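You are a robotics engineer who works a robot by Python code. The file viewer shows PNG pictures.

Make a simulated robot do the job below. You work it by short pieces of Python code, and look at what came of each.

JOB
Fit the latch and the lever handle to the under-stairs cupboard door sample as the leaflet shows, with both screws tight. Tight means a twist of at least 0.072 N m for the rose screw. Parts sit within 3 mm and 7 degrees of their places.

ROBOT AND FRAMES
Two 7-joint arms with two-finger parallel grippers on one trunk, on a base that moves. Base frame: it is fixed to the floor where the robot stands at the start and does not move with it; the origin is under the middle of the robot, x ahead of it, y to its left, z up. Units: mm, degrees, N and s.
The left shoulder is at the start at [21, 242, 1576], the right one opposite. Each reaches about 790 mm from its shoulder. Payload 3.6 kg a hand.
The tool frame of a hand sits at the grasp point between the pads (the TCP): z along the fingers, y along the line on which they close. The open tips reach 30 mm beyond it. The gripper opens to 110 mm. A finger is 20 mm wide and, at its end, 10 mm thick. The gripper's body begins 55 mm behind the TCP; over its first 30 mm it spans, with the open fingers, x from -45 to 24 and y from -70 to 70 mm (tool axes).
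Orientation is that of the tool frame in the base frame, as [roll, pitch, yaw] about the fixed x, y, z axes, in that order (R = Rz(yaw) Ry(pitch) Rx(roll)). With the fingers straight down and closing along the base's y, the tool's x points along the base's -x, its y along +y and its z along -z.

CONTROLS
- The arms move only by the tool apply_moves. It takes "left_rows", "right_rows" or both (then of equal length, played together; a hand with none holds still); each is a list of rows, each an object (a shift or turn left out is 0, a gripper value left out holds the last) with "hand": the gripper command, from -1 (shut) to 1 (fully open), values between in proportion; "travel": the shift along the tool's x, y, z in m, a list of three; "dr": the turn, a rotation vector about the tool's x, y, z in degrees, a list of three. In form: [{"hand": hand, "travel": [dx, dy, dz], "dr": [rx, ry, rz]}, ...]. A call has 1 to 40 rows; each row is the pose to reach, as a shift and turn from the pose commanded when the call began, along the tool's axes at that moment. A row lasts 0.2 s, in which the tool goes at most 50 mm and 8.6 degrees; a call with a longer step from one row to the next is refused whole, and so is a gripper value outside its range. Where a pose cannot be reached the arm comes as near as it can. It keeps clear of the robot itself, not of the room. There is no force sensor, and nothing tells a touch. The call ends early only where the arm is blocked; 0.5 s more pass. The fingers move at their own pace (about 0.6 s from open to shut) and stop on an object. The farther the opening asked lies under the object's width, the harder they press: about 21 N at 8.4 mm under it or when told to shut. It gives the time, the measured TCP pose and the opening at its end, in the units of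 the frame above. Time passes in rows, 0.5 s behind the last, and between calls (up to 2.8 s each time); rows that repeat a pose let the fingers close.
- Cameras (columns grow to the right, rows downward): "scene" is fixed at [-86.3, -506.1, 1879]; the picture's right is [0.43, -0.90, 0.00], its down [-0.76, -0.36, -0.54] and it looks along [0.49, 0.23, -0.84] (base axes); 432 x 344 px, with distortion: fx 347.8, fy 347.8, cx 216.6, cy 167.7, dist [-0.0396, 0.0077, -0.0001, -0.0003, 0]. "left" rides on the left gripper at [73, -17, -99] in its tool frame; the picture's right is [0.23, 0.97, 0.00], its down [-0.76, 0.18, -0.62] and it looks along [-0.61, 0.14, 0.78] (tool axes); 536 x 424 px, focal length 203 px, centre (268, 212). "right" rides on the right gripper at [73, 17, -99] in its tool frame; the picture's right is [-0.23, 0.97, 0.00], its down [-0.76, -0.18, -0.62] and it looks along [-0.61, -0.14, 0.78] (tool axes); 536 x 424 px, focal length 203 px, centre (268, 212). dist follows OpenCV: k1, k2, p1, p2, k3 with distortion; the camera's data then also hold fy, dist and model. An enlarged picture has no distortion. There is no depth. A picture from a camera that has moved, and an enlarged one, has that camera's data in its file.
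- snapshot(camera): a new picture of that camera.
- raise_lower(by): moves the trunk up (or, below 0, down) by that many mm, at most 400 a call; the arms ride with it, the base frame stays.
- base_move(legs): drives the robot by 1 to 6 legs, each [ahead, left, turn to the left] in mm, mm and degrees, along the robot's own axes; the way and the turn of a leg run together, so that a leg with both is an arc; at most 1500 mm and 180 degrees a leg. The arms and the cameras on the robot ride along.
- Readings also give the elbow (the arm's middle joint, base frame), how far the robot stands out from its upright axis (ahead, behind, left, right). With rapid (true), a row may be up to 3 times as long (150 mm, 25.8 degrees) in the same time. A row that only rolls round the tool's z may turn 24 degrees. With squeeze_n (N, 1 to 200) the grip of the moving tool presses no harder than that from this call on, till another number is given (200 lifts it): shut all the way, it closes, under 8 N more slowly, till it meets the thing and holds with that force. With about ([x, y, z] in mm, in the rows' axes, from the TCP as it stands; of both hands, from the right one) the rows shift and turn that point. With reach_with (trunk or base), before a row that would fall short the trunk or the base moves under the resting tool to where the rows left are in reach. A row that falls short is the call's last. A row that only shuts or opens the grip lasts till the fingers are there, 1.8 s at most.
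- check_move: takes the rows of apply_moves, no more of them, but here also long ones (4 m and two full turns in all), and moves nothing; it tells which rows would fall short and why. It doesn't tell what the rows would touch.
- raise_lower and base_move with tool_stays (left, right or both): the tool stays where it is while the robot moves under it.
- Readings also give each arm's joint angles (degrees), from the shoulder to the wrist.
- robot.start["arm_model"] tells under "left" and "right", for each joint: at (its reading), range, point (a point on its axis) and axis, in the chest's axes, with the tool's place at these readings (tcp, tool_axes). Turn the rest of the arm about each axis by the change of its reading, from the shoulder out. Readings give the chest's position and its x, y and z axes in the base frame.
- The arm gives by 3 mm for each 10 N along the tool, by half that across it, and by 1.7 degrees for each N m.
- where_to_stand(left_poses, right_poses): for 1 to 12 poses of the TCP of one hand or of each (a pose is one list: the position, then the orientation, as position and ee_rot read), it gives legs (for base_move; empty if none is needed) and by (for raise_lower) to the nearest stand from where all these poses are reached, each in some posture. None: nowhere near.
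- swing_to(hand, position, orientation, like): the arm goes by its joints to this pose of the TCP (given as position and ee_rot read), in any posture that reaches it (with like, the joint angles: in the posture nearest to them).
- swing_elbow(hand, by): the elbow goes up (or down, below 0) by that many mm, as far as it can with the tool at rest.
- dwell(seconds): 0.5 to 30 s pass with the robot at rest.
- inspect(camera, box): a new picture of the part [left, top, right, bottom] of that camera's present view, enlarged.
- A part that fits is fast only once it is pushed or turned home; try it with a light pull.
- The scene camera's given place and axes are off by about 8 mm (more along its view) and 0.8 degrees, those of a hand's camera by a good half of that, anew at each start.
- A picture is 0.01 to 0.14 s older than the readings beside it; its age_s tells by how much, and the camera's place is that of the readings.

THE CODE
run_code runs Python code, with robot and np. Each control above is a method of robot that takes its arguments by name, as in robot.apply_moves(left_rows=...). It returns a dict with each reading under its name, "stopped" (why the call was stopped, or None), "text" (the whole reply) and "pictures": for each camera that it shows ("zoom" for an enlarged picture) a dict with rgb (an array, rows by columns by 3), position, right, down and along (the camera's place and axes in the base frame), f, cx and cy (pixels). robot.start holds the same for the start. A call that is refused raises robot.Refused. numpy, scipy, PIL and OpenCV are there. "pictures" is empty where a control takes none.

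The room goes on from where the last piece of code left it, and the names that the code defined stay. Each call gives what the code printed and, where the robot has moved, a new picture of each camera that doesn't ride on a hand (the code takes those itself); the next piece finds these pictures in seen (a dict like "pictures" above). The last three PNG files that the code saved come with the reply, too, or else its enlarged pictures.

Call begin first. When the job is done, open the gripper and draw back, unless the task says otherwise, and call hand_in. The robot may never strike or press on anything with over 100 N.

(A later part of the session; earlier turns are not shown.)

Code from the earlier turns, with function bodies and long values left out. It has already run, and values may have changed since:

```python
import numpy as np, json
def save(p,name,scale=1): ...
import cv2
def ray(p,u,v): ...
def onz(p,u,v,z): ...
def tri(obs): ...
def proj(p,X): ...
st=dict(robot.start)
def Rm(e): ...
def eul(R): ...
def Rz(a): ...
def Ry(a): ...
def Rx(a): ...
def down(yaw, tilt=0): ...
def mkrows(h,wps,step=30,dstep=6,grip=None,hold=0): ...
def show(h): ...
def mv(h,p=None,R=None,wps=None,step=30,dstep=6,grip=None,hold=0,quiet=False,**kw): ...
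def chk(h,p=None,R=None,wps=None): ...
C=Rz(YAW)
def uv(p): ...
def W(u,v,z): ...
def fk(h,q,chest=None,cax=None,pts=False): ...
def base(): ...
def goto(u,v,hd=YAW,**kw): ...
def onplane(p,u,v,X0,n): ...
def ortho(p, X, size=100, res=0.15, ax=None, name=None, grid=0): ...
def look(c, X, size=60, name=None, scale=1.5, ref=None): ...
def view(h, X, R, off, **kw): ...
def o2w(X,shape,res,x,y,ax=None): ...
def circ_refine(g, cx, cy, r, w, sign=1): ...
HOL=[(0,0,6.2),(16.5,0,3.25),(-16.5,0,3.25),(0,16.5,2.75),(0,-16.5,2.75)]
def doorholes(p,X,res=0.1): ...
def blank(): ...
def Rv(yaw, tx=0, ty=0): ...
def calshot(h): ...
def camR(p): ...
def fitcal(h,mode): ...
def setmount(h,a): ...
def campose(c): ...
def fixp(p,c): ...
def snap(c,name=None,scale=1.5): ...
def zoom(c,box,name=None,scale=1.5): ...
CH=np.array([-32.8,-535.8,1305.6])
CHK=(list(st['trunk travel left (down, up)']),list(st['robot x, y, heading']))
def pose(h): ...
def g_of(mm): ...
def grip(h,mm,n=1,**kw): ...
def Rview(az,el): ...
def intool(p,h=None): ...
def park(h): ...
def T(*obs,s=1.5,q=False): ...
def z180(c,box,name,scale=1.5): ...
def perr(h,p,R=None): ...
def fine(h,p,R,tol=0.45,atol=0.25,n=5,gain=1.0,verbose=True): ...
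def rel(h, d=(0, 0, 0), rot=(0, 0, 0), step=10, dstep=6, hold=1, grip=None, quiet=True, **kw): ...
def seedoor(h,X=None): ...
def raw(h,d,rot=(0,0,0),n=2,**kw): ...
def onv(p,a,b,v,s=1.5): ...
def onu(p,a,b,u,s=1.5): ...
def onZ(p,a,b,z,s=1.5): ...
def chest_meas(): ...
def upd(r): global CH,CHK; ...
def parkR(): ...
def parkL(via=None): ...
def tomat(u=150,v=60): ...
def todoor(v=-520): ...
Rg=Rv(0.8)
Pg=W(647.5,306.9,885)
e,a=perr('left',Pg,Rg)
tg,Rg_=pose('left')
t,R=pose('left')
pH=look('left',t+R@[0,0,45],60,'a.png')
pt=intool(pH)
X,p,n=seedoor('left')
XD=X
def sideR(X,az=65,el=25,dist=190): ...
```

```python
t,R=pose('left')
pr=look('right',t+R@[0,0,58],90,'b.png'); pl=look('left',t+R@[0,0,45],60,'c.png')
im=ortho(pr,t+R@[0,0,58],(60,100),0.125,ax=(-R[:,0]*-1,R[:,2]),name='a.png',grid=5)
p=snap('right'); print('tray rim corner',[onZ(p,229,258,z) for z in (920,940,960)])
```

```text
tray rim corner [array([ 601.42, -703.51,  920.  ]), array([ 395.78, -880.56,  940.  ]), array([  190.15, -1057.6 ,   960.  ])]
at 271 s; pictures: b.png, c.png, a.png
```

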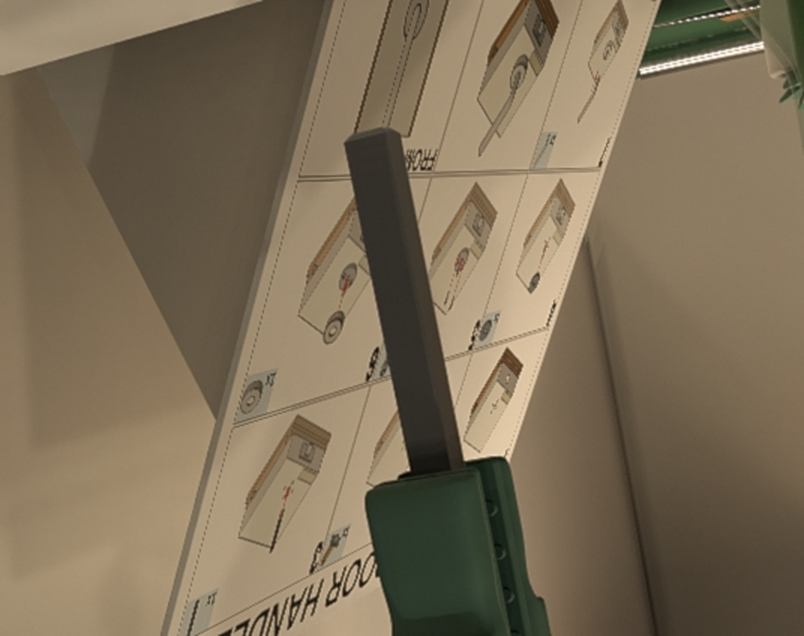

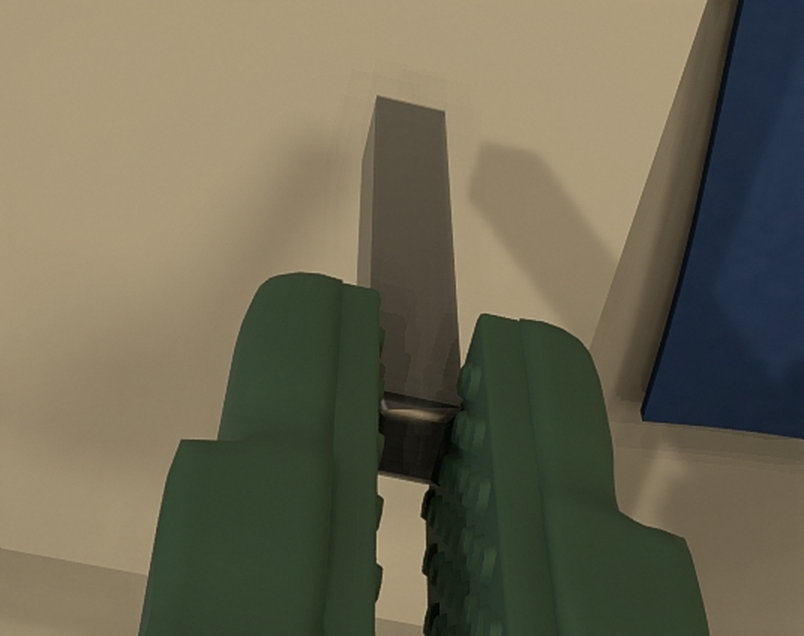

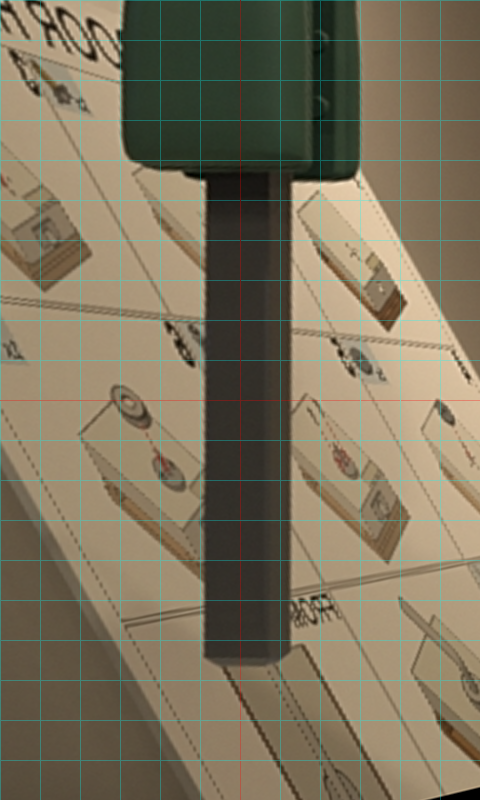

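```python
tipS=np.array([0.5,0.3,91.5])
def place(h,X,R,tip,step=15,corr=1,tol=0.7):
    P=np.array(X)-R@tip
    mv(h,P,R,step=step,hold=1,quiet=True)
    for i in range(corr):
        t,Rc=pose(h); e=uv(t+Rc@tip-X)
        if np.abs(e).max()>tol: raw(h,-e*0.8)
    t,Rc=pose(h); e=uv(t+Rc@tip-X); print('tip err',e,'rot err',perr(h,P,R)[1]); return e
place('left',XD+[0,0,15],Rv(0),tipS,corr=0)
place('left',XD+[0,0,3],Rv(0),tipS,step=6)
pr=look('right',XD,40,'b.png'); pl=look('left',XD,40,'a.png')
```

```text
tip err [-0.42 -1.1   1.68] rot err [ 0.08  0.05 -0.05]
tip err [-0.18 -0.27  0.05] rot err [0.   0.22 0.  ]
at 274 s; pictures: scene, b.png, a.png
```

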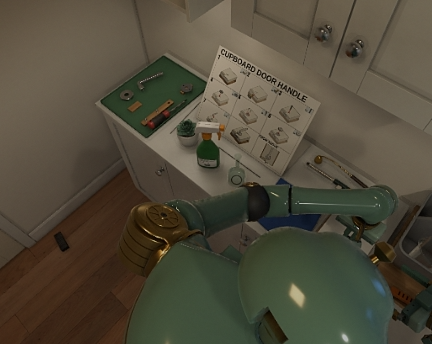

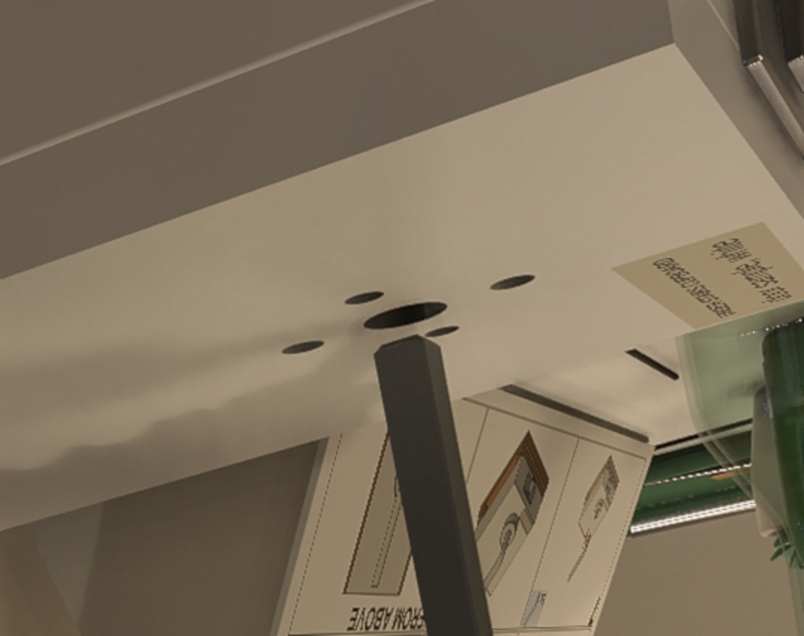

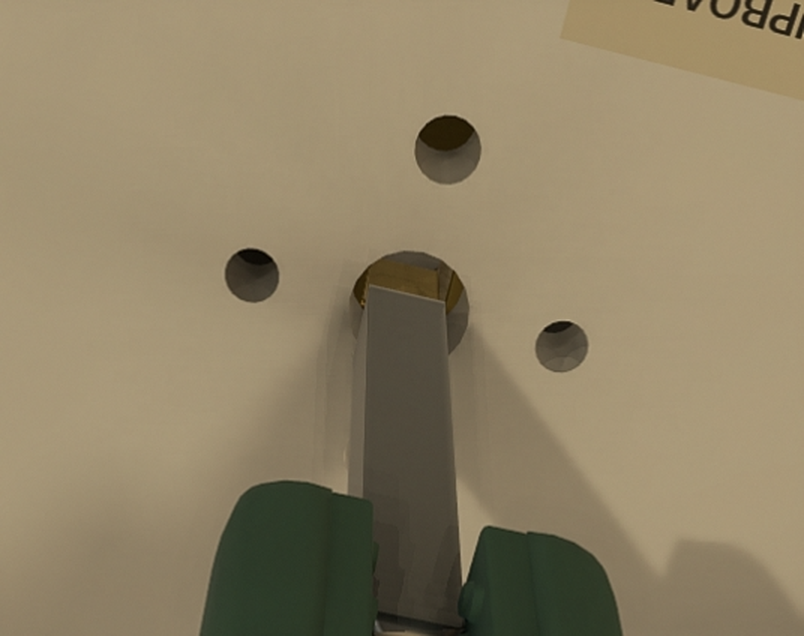

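```python
def anchor(p,a,b,X,s=1.5):
    # shift the camera so that pixel (a,b) looks at the known point X
    o,d=ray(p,a/s,b/s); q=dict(p); v=np.array(X)-o; q['position']=o+v-d*(v@d); return q
def shifted(p,d):
    q=dict(p); q['position']=p['position']+np.array(d); return q
A=anchor(pr,405,315,XD); B=anchor(pl,408,310.5,XD)
print(uv(A['position']-pr['position']),uv(B['position']-pl['position']))
X=T((A,407,350.5),(shifted(B,W(4,0,0)),407.5,293)); print(uv(X-XD))
```

```text
[ 0.23 -0.04  0.17] [ 0.7  -0.38  0.21]
[ 561.01 -539.44  875.33] [0.02, 0.02]
[ 0.42 -0.95  5.03]
at 274 s; pictures: none, as the robot has not moved
```

```python
t0_,_=pose('left')
raw('left',(-0.3,0.9,-1.5)); print(uv(pose('left')[0]-t0_))
rel('left',(0,0,-8),step=2); print(uv(pose('left')[0]-t0_))
pl=look('left',XD,40,'a.png')
rel('left',(0,0,-13),step=2); print(uv(pose('left')[0]-t0_))
pl=look('left',XD,40,'b.png')
pr=look('right',XD+[0,0,20],60,'c.png');
```

```text
[-0.5   1.59 -2.27]
[-1.25  1.53 -9.63]
[ -1.35  -0.59 -22.62]
at 278 s; pictures: scene, a.png, b.png, c.png
```

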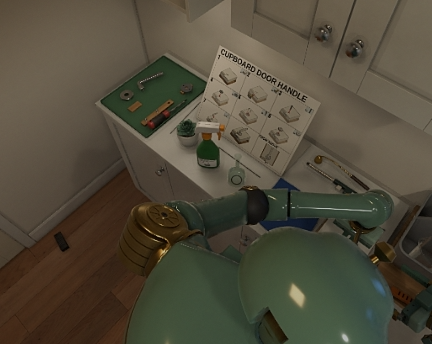

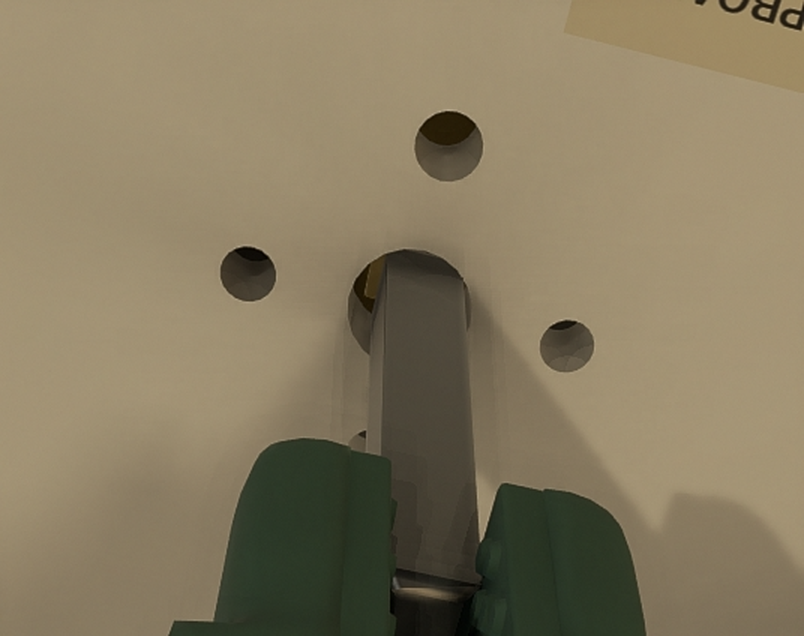

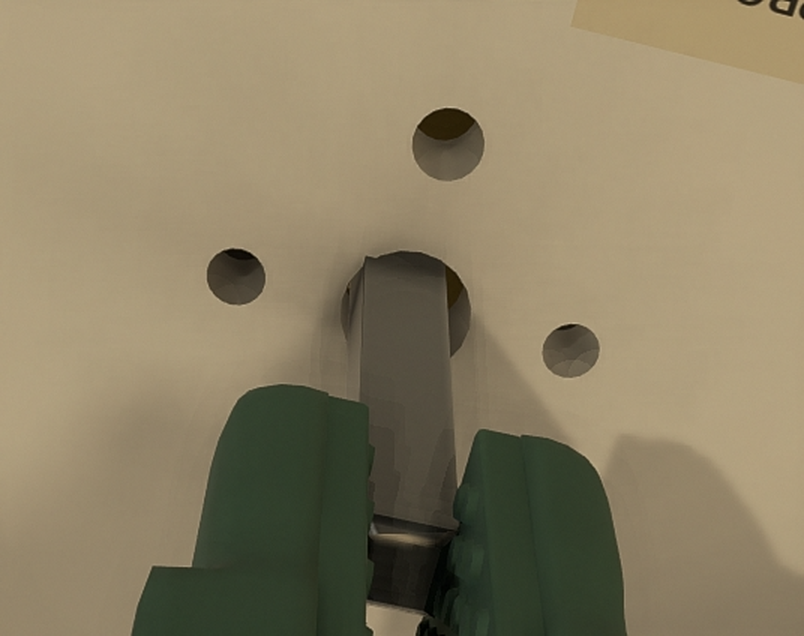

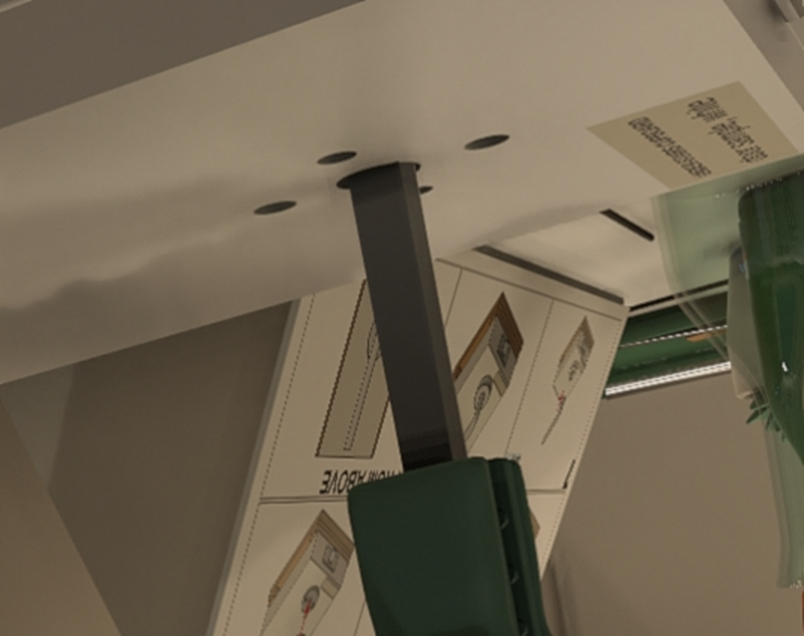

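```python
def depth(): 
    t,R=pose('left'); return uv(t+R@tipS-XD)
rel('left',(0.8,0.8,-8),step=2); print(depth())
rel('left',(0,0,-8),step=2); print(depth())
for i in range(4):
    raw('left',(0,0,-2)); print(depth(),uv(st['left_position'])[2])
pl=look('left',XD,40,'b.png')
pr=look('right',XD+[0,0,20],60,'c.png');
```

```text
[ -0.6    2.22 -27.78]
[ -0.57   1.43 -36.64]
[ -0.74   1.13 -37.75] 923.6
[ -0.6    1.56 -39.19] 922.8
[  0.46   0.35 -40.15] 921.5
[  0.34   0.67 -40.88] 921.4
at 283 s; pictures: scene, b.png, c.png
```

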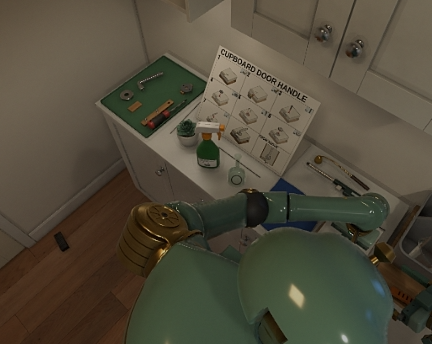

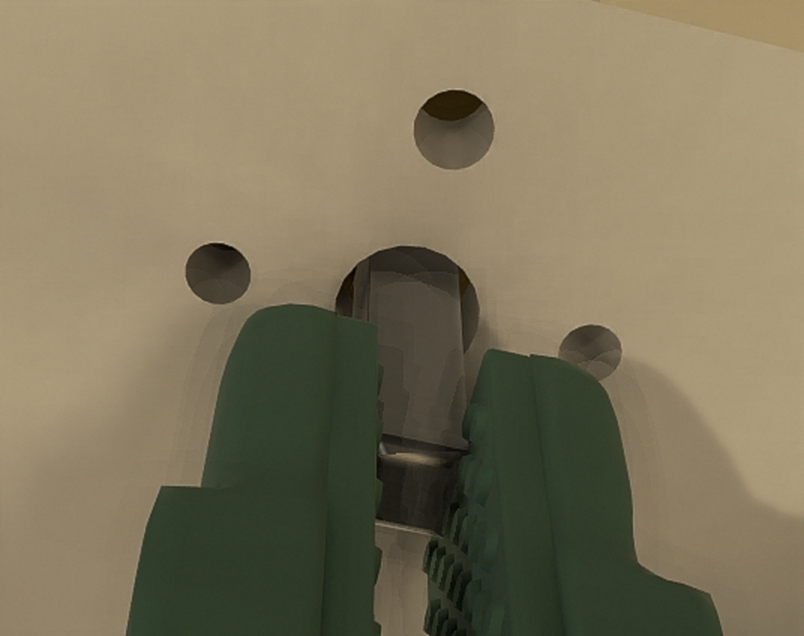

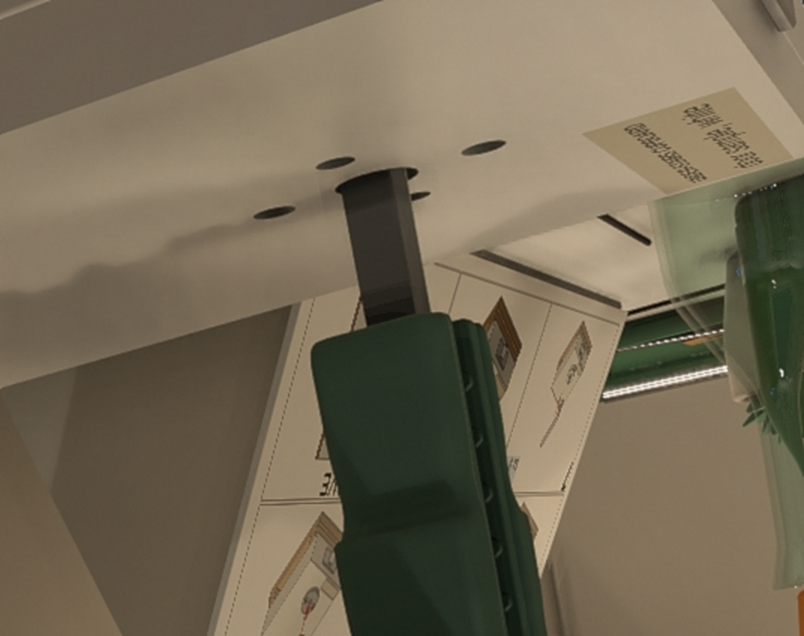

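```python
for i in range(2):
    raw('left',(0,0,-1.5)); print(depth(),uv(st['left_position'])[2])
raw('left',(0,0,5)); print(depth())
grip('left',30); rel('left',(0,0,30),step=10)
pr=look('right',XD+[0,0,15],50,'c.png');
SV=(C[:,0]*-1,np.array([0,0,-1.]))
ortho(pr,XD+[0,0,15],(50,50),0.0625,ax=SV,name='a.png',grid=5)
pl=look('left',XD+[0,0,10],50,'b.png')
```

```text
chest jump [-1.14  1.95  0.41]
[  0.1    2.3  -40.94] 921.4
[  0.71   1.52 -41.12] 921.3
[  0.34   3.55 -40.46]
left opening 30.0
at 286 s; pictures: scene, c.png, a.png, b.png
```

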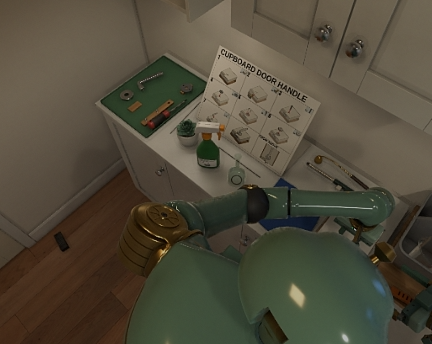

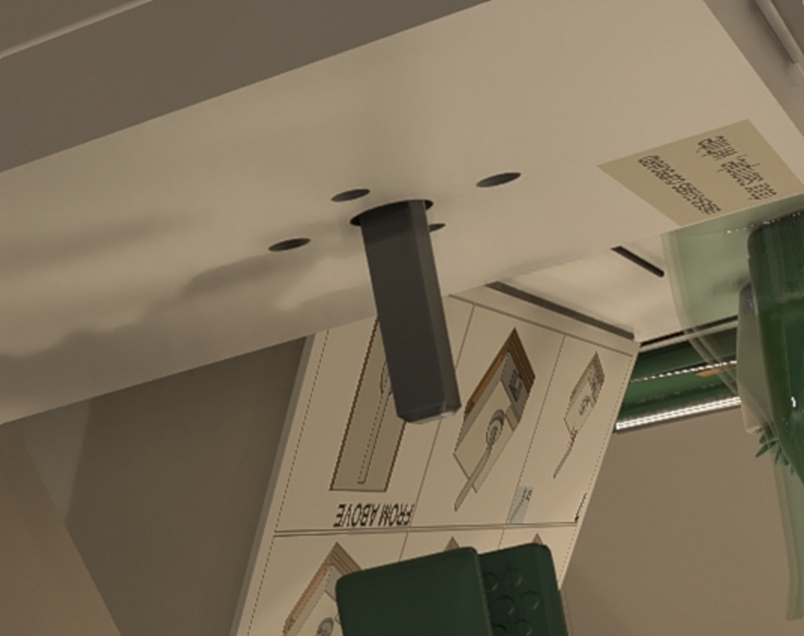

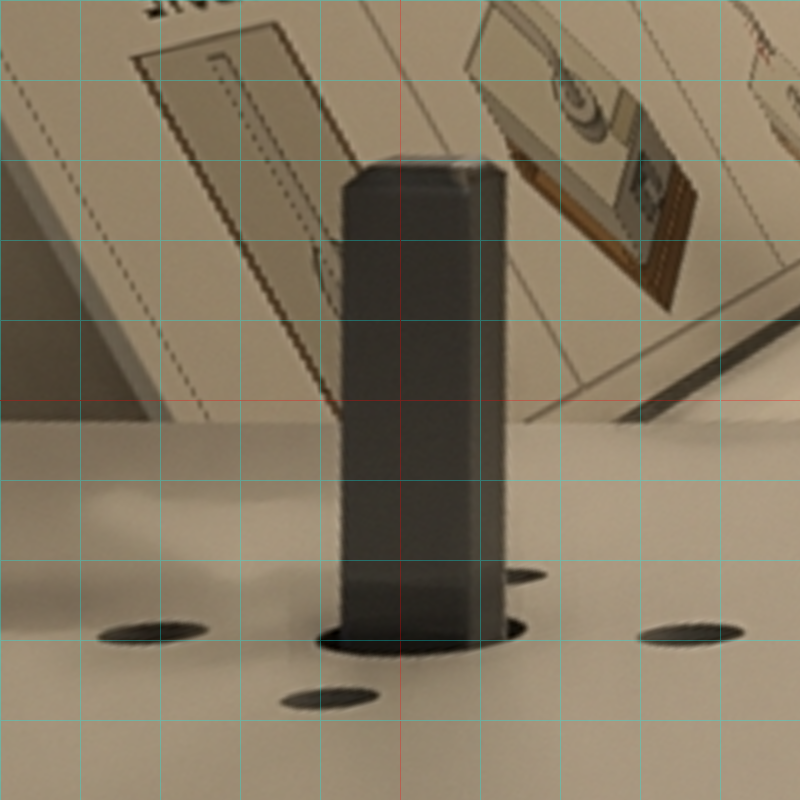

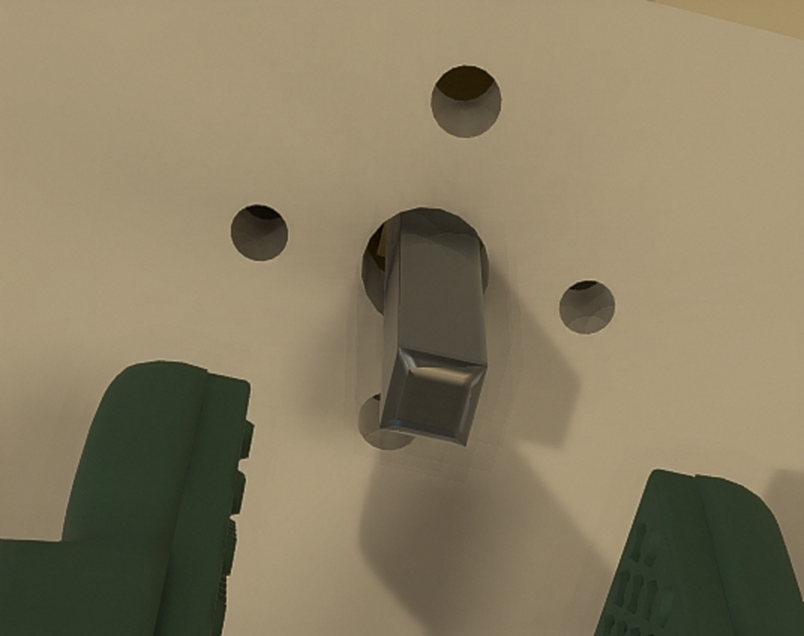

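```python
A=anchor(pr,391,212,XD); B=anchor(pl,424.5,269,XD)
X=T((A,428,415),(B,433,405)); print(uv(X-XD))
def upd(r):
    global CH,CHK
    for k,v in r.items():
        if k not in('pictures',): st[k]=v
    if r.get('stopped'): print('STOPPED:',r['stopped'])
    tt=st['trunk travel left (down, up)']; b=st['robot x, y, heading']; m=chest_meas()
    if abs(tt[0]-CHK[0][0])>1.5 or np.abs(np.array(b)-CHK[1]).max()>3:
        CH=m; CHK=(list(tt),list(b))
    else:
        k=np.abs(CH-m)>[3.2,3.2,1.9]
        if k.any(): print('chest jump',m-CH); CH=np.where(k,m,CH)
    return r
parkL(); parkR(); tomat(u=190)
XR=W(757,305,820); e=[float(x) for x in eul(Rv(0))]
show('left'); print(st['stands out'])
chk('left',wps=[(W(600,340,1000),Rv(0)),(XR+[0,0,100],Rv(0)),(XR+[0,0,20],Rv(0))])
```

```text
[ 561.18 -537.56  899.34] [0.19, 0.19]
[ 0.59  0.93 29.04]
chest jump [ 0.09 -1.59 -5.61]
base [102.4   89.87 -17.6 ] stands out [367.0, 308.0, 586.0, 611.0]
base [184.96  60.63 -17.3 ] stands out [367.0, 312.0, 586.0, 611.0]
left t=300 [579.5, 183.1, 1028.9] [179.8, 0.3, 161.1] open 30.0 J [30.3, 63.0, -36.6, 135.2, 113.0, -127.5, 101.2] elb [475.8, 453.2, 1172.4]
[367.0, 312.0, 586.0, 611.0]
every row is in reach
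at 300 s; pictures: scene
```

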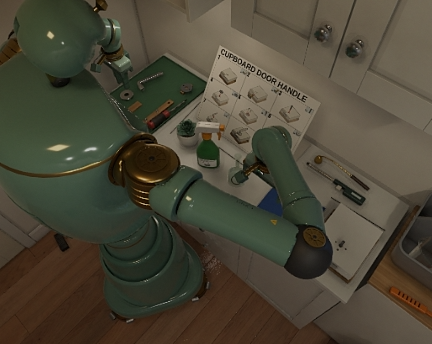

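```python
mv('left',W(580,340,1000),Rv(0),grip=1)
view('left',XR,Rv(0,30,0),[0,0,90],hold=1)
pq1=look('left',XR,70,'a.png')
view('left',XR,Rv(-90,0,-35),[0,0,90],hold=1)
pq2=look('left',XR,70,'b.png')
view('left',XR,Rv(0),[20,0,80],hold=1)
pq3=look('left',XR,70,'c.png')
```

```text
left t=301 [652.5, 157.0, 999.3] [179.8, -0.2, 162.8] open 110.1 J [36.1, 50.5, -39.1, 116.3, 108.4, -131.4, 94.5] elb [502.9, 402.4, 1135.9]
left t=303 [770.7, 84.0, 898.3] [-179.8, 30.2, 163.5] open 110.1 J [27.1, 30.9, -35.2, 93.6, 45.6, -83.7, 58.9] elb [476.7, 319.8, 1054.4]
left t=307 [826.0, 122.0, 896.2] [179.8, 34.8, 72.7] open 110.1 J [63.1, 19.5, -33.4, 12.1, 104.7, -97.2, -82.4] elb [595.5, 227.7, 1170.3]
left t=311 [833.0, 64.1, 900.3] [-179.8, 0.1, 163.2] open 110.1 J [62.0, 15.8, -53.9, 38.1, 80.9, -96.8, 45.6] elb [587.0, 197.9, 1155.3]
at 311 s; pictures: scene, a.png, b.png, c.png
```

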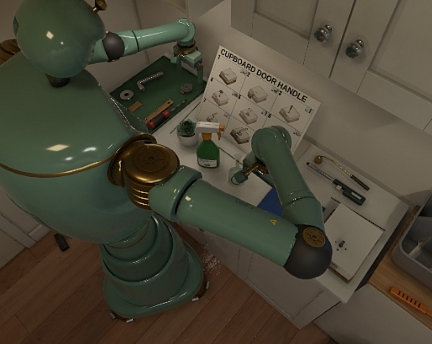

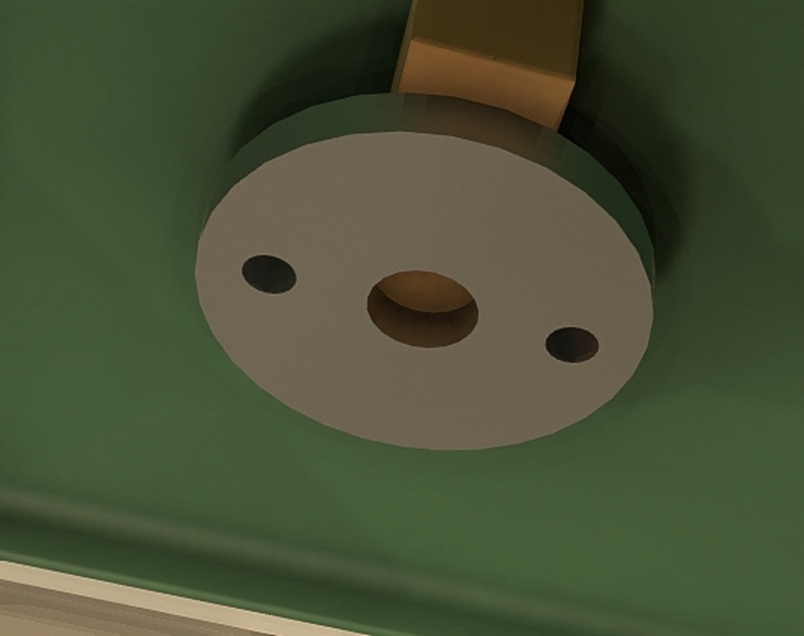

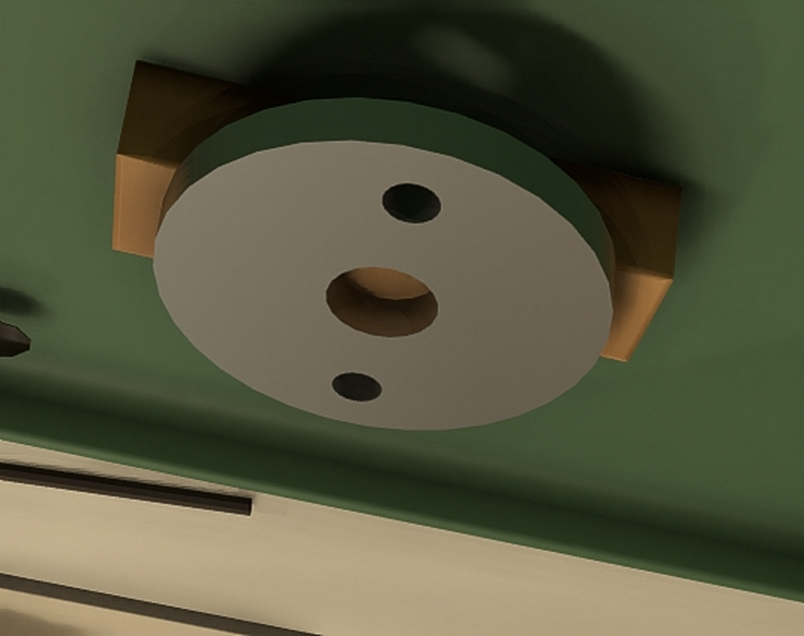

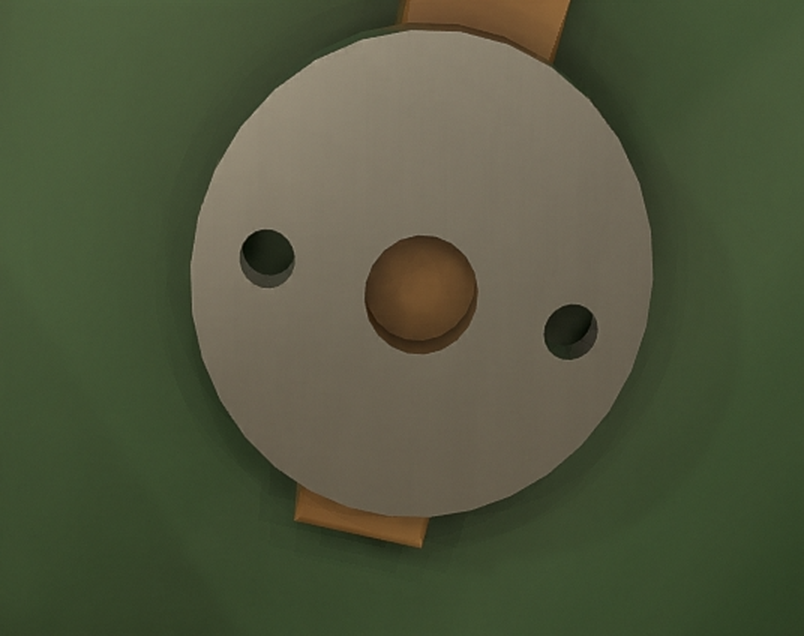

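```python
rc=T((pq1,423,308),(pq2,382,301),(pq3,421,294))
h1=T((pq1,269,274),(pq2,357,386),(pq3,267,258)); h2=T((pq1,572,344),(pq2,411,202),(pq3,571,331))
d=uv(h2-h1); print('span',np.linalg.norm(d),'angle',np.degrees(np.arctan2(-d[0],d[1])))
print('block top'); T((pq1,576,79),(pq2,117,154)); T((pq1,412,39),(pq2,113,248)); T((pq2,672,279),(pq3,422,547))
rcu=uv(rc)
print('rim',[np.linalg.norm(onZ(pq3,a,b,rcu[2])[:2]-rcu[:2]) for a,b in [(191,270),(652,260),(420,517),(430,30)]])
print('near rim top/bottom',onv(pq2,404,144,rcu[1]+25),onv(pq2,410,103,rcu[1]+25))
print('holes r',np.linalg.norm(onZ(pq3,365,294,rcu[2])-onZ(pq3,477,294,rcu[2])),np.linalg.norm(onZ(pq3,240,258,rcu[2])-onZ(pq3,295,258,rcu[2])))
```

```text
[754.34 306.63 819.82] [0.44, 0.52, 0.25]
[754.55 289.51 819.92] [0.48, 0.58, 0.26]
[754.18 323.75 820.03] [0.46, 0.56, 0.22]
span 34.24131208809887 angle 0.6248126359473446
block top
[724.11 314.62 815.05] [0.25, 0.25]
[724.33 298.64 815.01] [0.35, 0.35]
[784.28 314.87 814.6 ] [0.4, 0.4]
rim [np.float64(25.358031713502307), np.float64(24.833335671190348), np.float64(25.389296342813868), np.float64(24.952203356700515)]
near rim top/bottom [751.52 331.63 819.52] [751.5  331.63 814.74]
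holes r 12.246814772960624 5.930099726839802
at 311 s; pictures: none, as the robot has not moved
```

```python
Rg=Rv(0.6); tipR=np.array([0,0,24.0])
grip('left',66)
place('left',rc+[0,0,12],Rg,tipR,corr=0)
place('left',rc,Rg,tipR,step=5,corr=2)
t,R=pose('left'); p=look('left',t+R@[0,0,25],80,'a.png'); pt=intool(p); print(R.T@(rc-t))
```

```text
left opening 65.9
tip err [-1.09  1.6  -1.02] rot err [-0.07  0.07 -0.09]
tip err [0.3  1.11 0.49] rot err [-0.09  0.09 -0.05]
[ 0.31 -1.11 24.49]
at 315 s; pictures: scene, a.png
```

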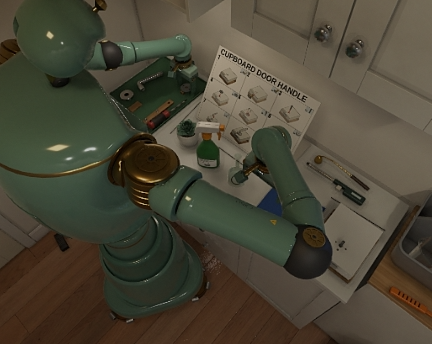

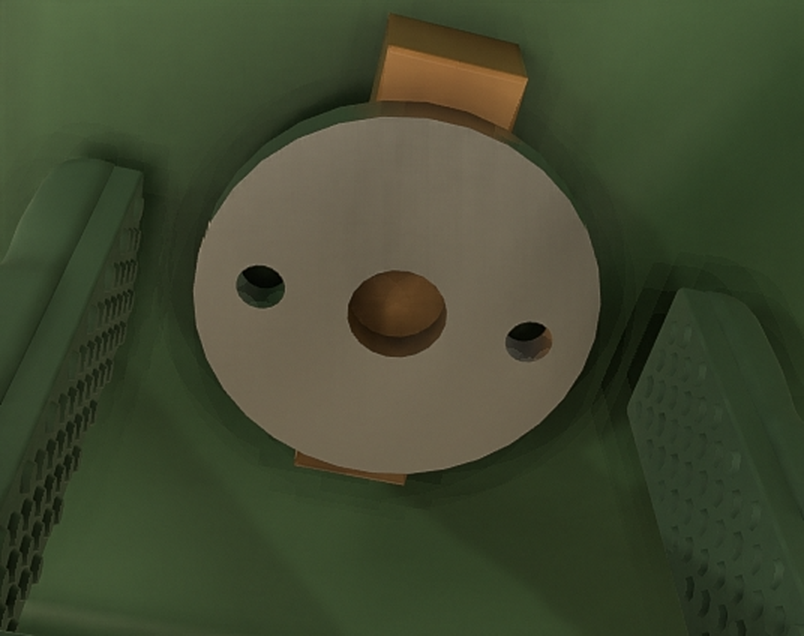

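```python
TA=(np.array([0,1.,0]),np.array([-1.,0,0]))
def rose_in(pt,X,res=0.1,ax=TA,n=np.array([0,0,1.])):
    # three holes of the rose plate on a plane through X; returns centre, span, angle
    im=ortho(pt,X,60,res,ax=ax); g=im.astype(float).mean(2); c=(im.shape[0]-1)/2; out=[]
    for dy,r in((-17,2.95),(17,2.95)):
        x,y,rr,e=circ_refine(g,c+dy/res,c,r/res,16,sign=0); out.append((o2w(X,im.shape,res,x,y,ax),rr*res,e*res))
    a,b=out[0][0],out[1][0]; m=(a+b)/2; k=34/np.linalg.norm(b-a)
    m2=pt['position']+(m-pt['position'])*k
    return m,m2,np.linalg.norm(b-a),np.degrees(np.arctan2((b-a)@ax[1],(b-a)@ax[0])),[(round(o[1],2),round(o[2],3)) for o in out]
print(rose_in(pt,np.array([0.3,-1.1,24.5])))
raw('left',(0,-0.7,-0.7))
t,R=pose('left'); p=look('left',t+R@[0,0,25],80); print(rose_in(intool(p),np.array([0.3,-0.5,24.])))
grip('left',55); grip('left',0)
p=look('left',t+R@[0,0,25],80); print(rose_in(intool(p),np.array([0.3,0,24.])))
rel('left',(0,0,12),step=3); rel('left',(0,0,40),step=15)
t,R=pose('left'); p=look('left',t+R@[0,0,25],80,'a.png'); print(rose_in(intool(p),np.array([0.3,0,24.])))
snap('left','b.png');
```

```text
(array([ 0.51, -0.98, 24.5 ]), array([ 1.11, -1.12, 23.45]), np.float64(34.29216268760986), np.float64(0.15323099662541895), [(np.float64(2.96), np.float64(0.019)), (np.float64(2.96), np.float64(0.022))])
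(array([ 0.07, -0.26, 24.  ]), array([ 0.71, -0.41, 22.89]), np.float64(34.31138524013531), np.float64(0.17934611707689893), [(np.float64(2.97), np.float64(0.018)), (np.float64(2.96), np.float64(0.022))])
left opening 55.0
left opening 48.9
(array([ 0.34, -0.  , 24.  ]), array([ 1.05, -0.18, 22.76]), np.float64(34.34869334704586), np.float64(0.6599095640373492), [(np.float64(2.96), np.float64(0.008)), (np.float64(2.96), np.float64(0.025))])
(array([ 0.34,  0.03, 24.  ]), array([ 1.06, -0.15, 22.74]), np.float64(34.35473267855523), np.float64(0.6504161740632642), [(np.float64(2.98), np.float64(0.016)), (np.float64(2.98), np.float64(0.02))])
at 320 s; pictures: scene, a.png, b.png
```

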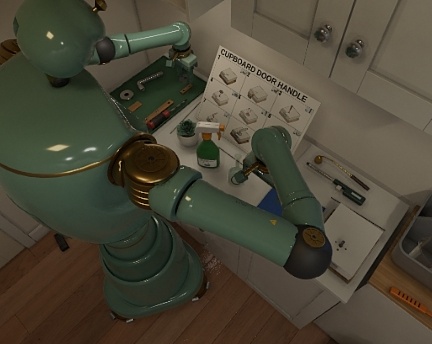

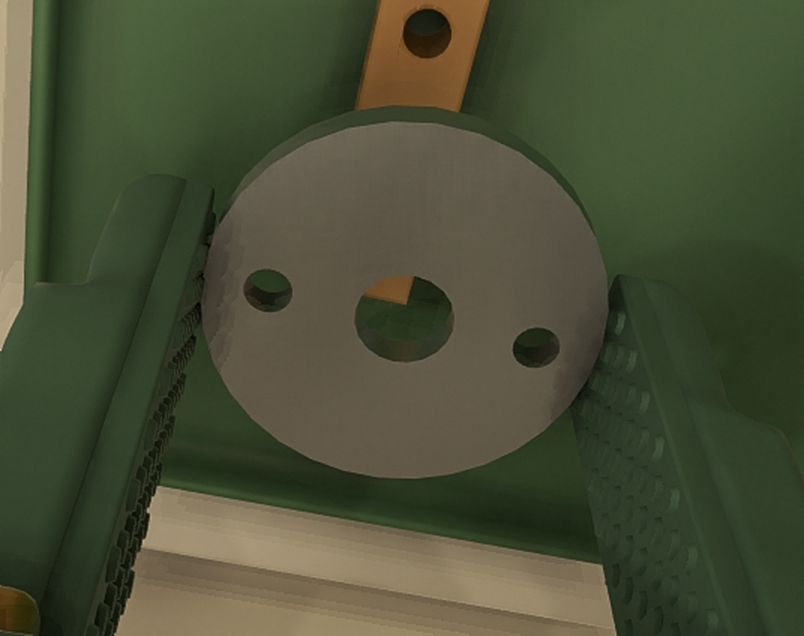

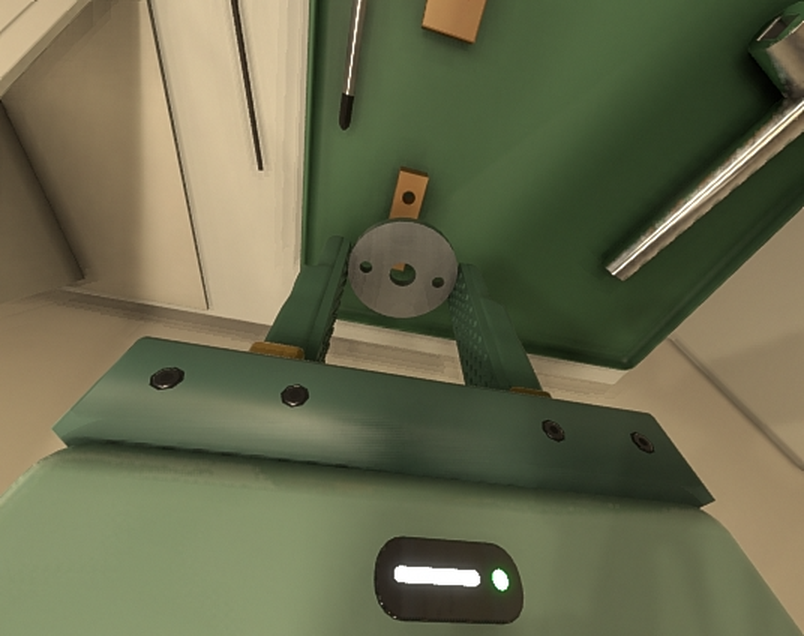

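```python
mv('left',wps=[(W(740,320,960),Rv(0)),(W(500,360,1030),Rv(0))],quiet=True); todoor()
def seedoor(h,idx=(1,3,4)):
    p=look(h,XD,64); im=ortho(p,XD,76,0.1); g=im.astype(float).mean(2); res=0.1
    yy,xx=np.mgrid[-220:221,-220:221]*res
    Tm=np.ones(xx.shape,np.float32); M=np.zeros(xx.shape,np.float32)
    for i in idx:
        a,b,r=HOL[i]; a*=17/16.5; b*=17/16.5; Tm[np.hypot(xx+b,yy+a)<r]=0; M[np.hypot(xx+b,yy+a)<r+1.5]=1
    m=cv2.matchTemplate(np.log(g+10).astype(np.float32),Tm,cv2.TM_CCOEFF_NORMED,mask=M); m=np.nan_to_num(m,nan=-1,posinf=-1,neginf=-1); m[m>1.001]=-1
    _,sc,_,loc=cv2.minMaxLoc(m); cx,cy=loc[0]+220,loc[1]+220; Q=[]
    for i in idx:
        a,b,r=HOL[i]; a*=17/16.5; b*=17/16.5
        x,y,rr,e=circ_refine(g,cx-b/res,cy-a/res,r*1.02/res,7)
        if e*res<0.05 and abs(rr*res/r-1.02)<0.06: Q.append(o2w(XD,im.shape,res,x,y)-W(a,b,0))
    print('door',sc,[uv(q)[:2] for q in Q])
    return np.mean(Q,0),p
mv('left',W(470,-470,1030),Rv(0),quiet=True)
view('left',XD,Rv(0),[55,-10,100],hold=1)
X,p=seedoor('left',(2,3,4)); save(p,'a.png',1.5)
```

```text
base [101.91  58.97 -17.6 ] stands out [368.0, 301.0, 602.0, 610.0]
base [ 109.31 -514.52  -16.1 ] stands out [367.0, 301.0, 601.0, 612.0]
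left t=332 [435.2, -685.2, 967.5] [-179.9, 0.2, 163.2] open 48.9 J [63.8, -3.0, -66.0, 59.1, 89.5, -114.8, 91.4] elb [314.6, -417.8, 1155.8]
door 0.9049901962280273 [array([ 560.24, -538.87]), array([ 560.25, -538.84]), array([ 560.29, -538.9 ])]
at 332 s; pictures: scene, a.png
```

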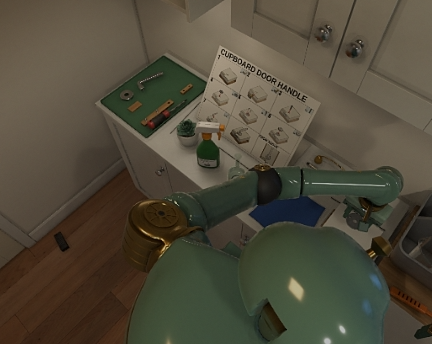

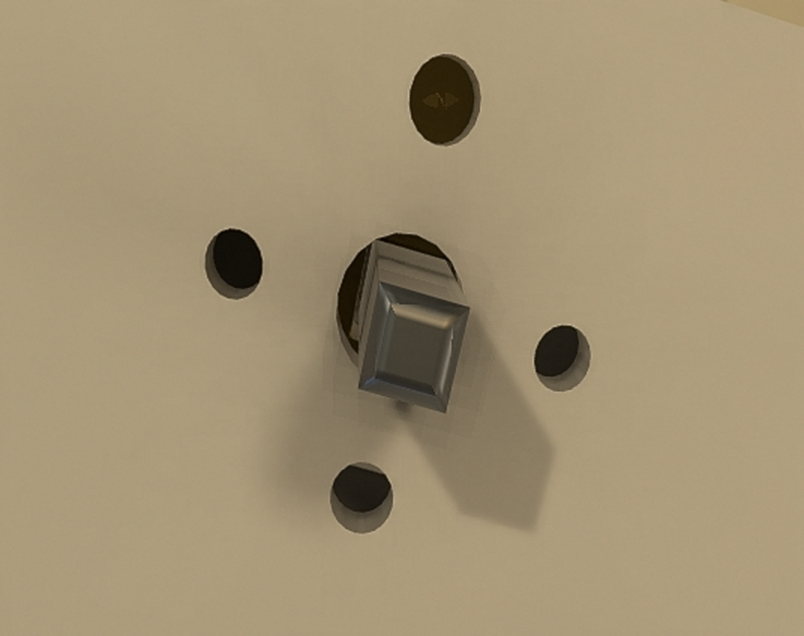

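```python
XD=X
sp=np.mean([onz(p,a/1.5,b/1.5,XD[2]+28) for a,b in [(380,281),(469,307),(446,412),(359,388)]],0); print('spindle top',uv(sp-XD))
tipR=np.array([0.8,-0.1,23.2]); Rg=Rv(0.65)
ST=XD+(sp-XD)*[1,1,0]+[0,0,29.5]
place('left',ST+[0,0,5+18],Rg,tipR,corr=0)
sideR(XD+[0,0,8],az=75,el=25,dist=190)
place('left',ST+[0,0,5+3],Rg,tipR,step=5)
pr=look('right',XD+[0,0,22],60,'b.png'); pl=look('left',ST,60,'a.png')
```

```text
spindle top [ 0.05  0.63 28.  ]
tip err [1.41 0.13 1.53] rot err [0.41 0.08 0.07]
right t=338 [285.1, -822.8, 959.2] [179.9, 65.0, -121.9] open 110.2 J [43.8, 64.6, -77.4, 102.1, 155.9, -33.2, -92.2] elb [-39.8, -1058.2, 1183.0]
[ 514.47 -705.39  958.44]
tip err [-0.67  0.33  0.27] rot err [ 0.01 -0.15  0.03]
at 339 s; pictures: scene, b.png, a.png
```

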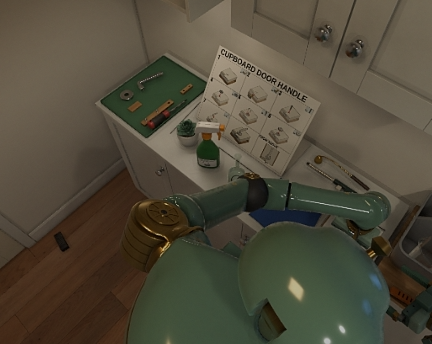

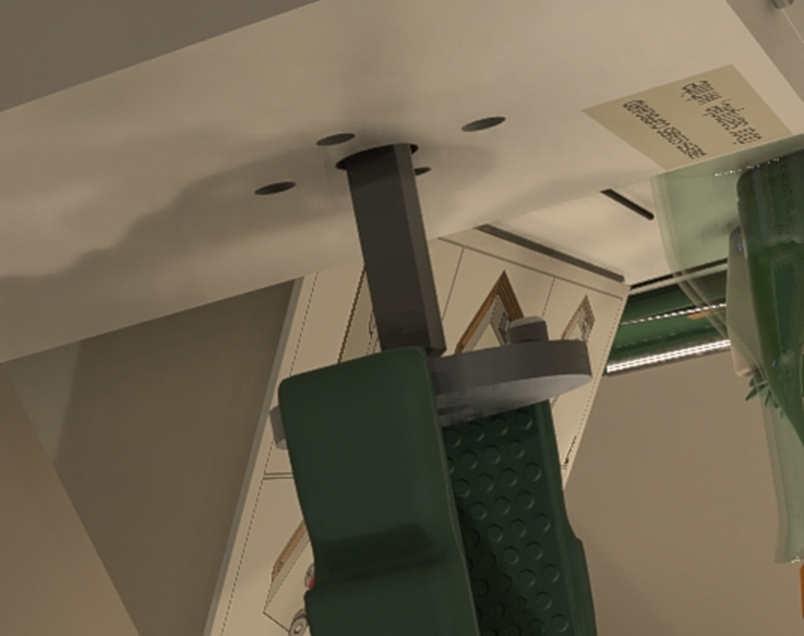

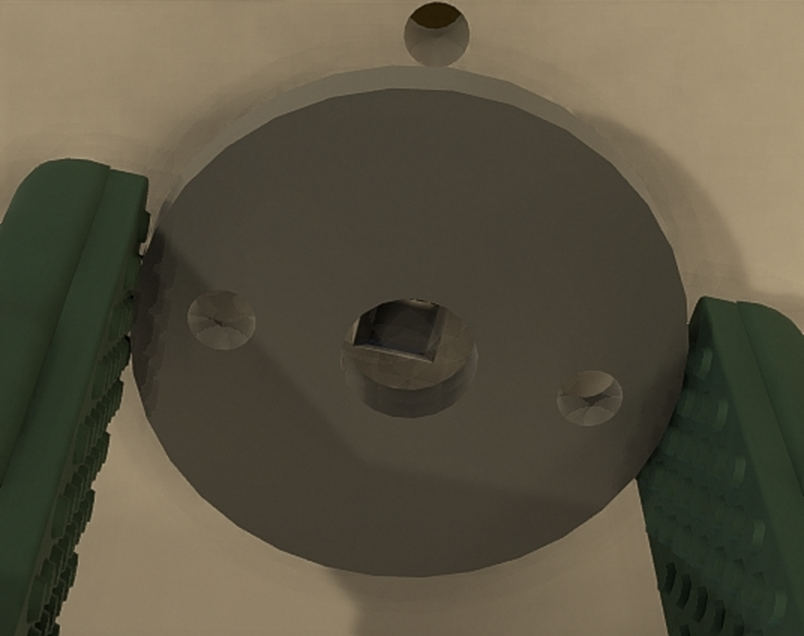

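```python
B=anchor(pl,437,34,XD+W(-17,0,0)); print('cam shift',uv(B['position']-pl['position']))
sh=B['position']-pl['position']
t,R=pl['tcp'],pl['R']; c=t+sh+R@tipR
far=np.mean([onz(B,a/1.5,b/1.5,XD[2]+28) for a,b in [(352,344),(434,361)]],0)
print('plate',uv(c-XD),'spindle top',uv(far-XD)-[4,0,0])
A=anchor(pr,377,157,XD); print('lug tip',onv(A,526,320,uv(XD)[1]+0.5)-uv(XD),'rim',onv(A,591,375,uv(XD)[1]+6)-uv(XD),onv(A,272,412,uv(XD)[1]-6)-uv(XD))
```

```text
cam shift [-0.21 -0.02 -0.07]
plate [-0.83  0.93 37.69] spindle top [ 0.45  0.67 28.  ]
lug tip [-18.     0.5   27.82] rim [-25.03   6.    37.2 ] [22.5  -6.   32.24]
at 339 s; pictures: none, as the robot has not moved
```

```python
def tp(tip): 
    t,R=pose('left'); return uv(t+R@tip-XD)
raw('left',(1.1,-0.3,-1.5)); print(tp(tipR))
rel('left',(0,0,-8),step=2); print(tp(tipR))
e=tp(tipR); rel('left',(-e[0]*0.7,-e[1]*0.7,12-e[2]),step=3); print(tp(tipR))
pr=look('right',XD+[0,0,8],60,'b.png'); pl=look('left',XD+[0,0,10],60,'a.png')
```

```text
[ 1.06  0.82 35.64]
[ 0.02  0.64 28.24]
[ 0.22  0.24 12.55]
at 343 s; pictures: scene, b.png, a.png
```

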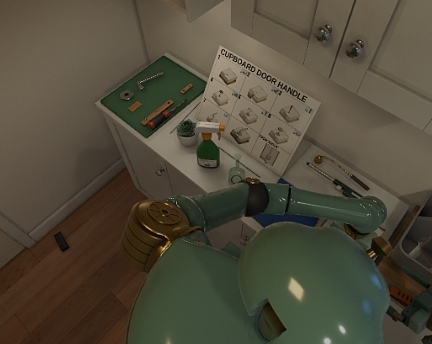

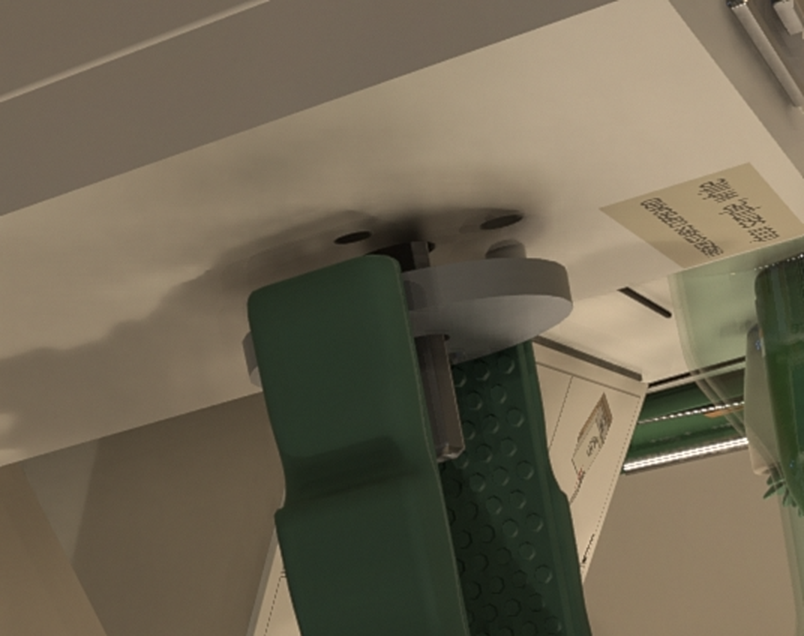

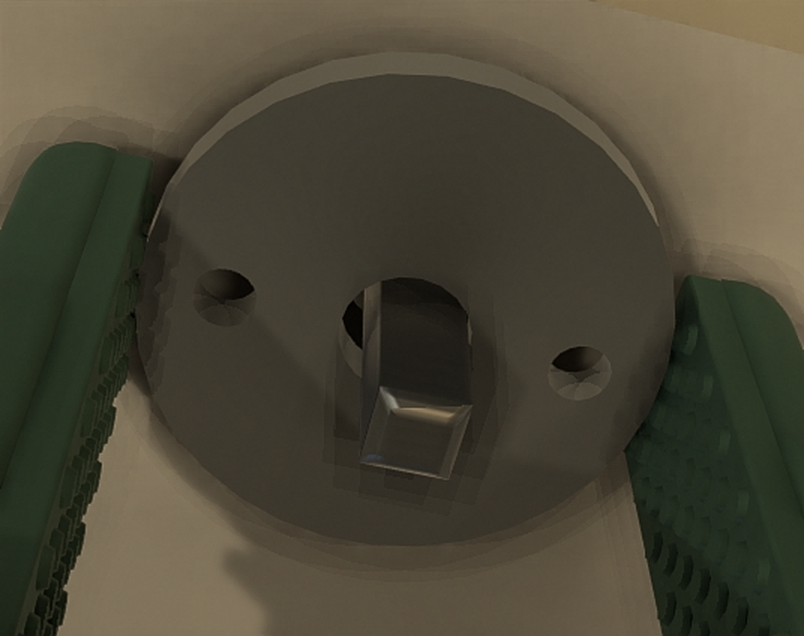

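```python
rel('left',(0,0,-6),step=1.5); print(tp(tipR))
pr=look('right',XD+[0,0,8],60,'b.png')
grip('left',58); print(tp(tipR))
rel('left',(0,0,14),step=5)
pr=look('right',XD+[0,0,8],60,'c.png'); pl=look('left',XD+[0,0,5],60,'a.png')
```

```text
[ 0.34 -0.04  6.49]
left opening 57.9
[ 0.35 -0.08  6.49]
at 346 s; pictures: scene, b.png, c.png, a.png
```

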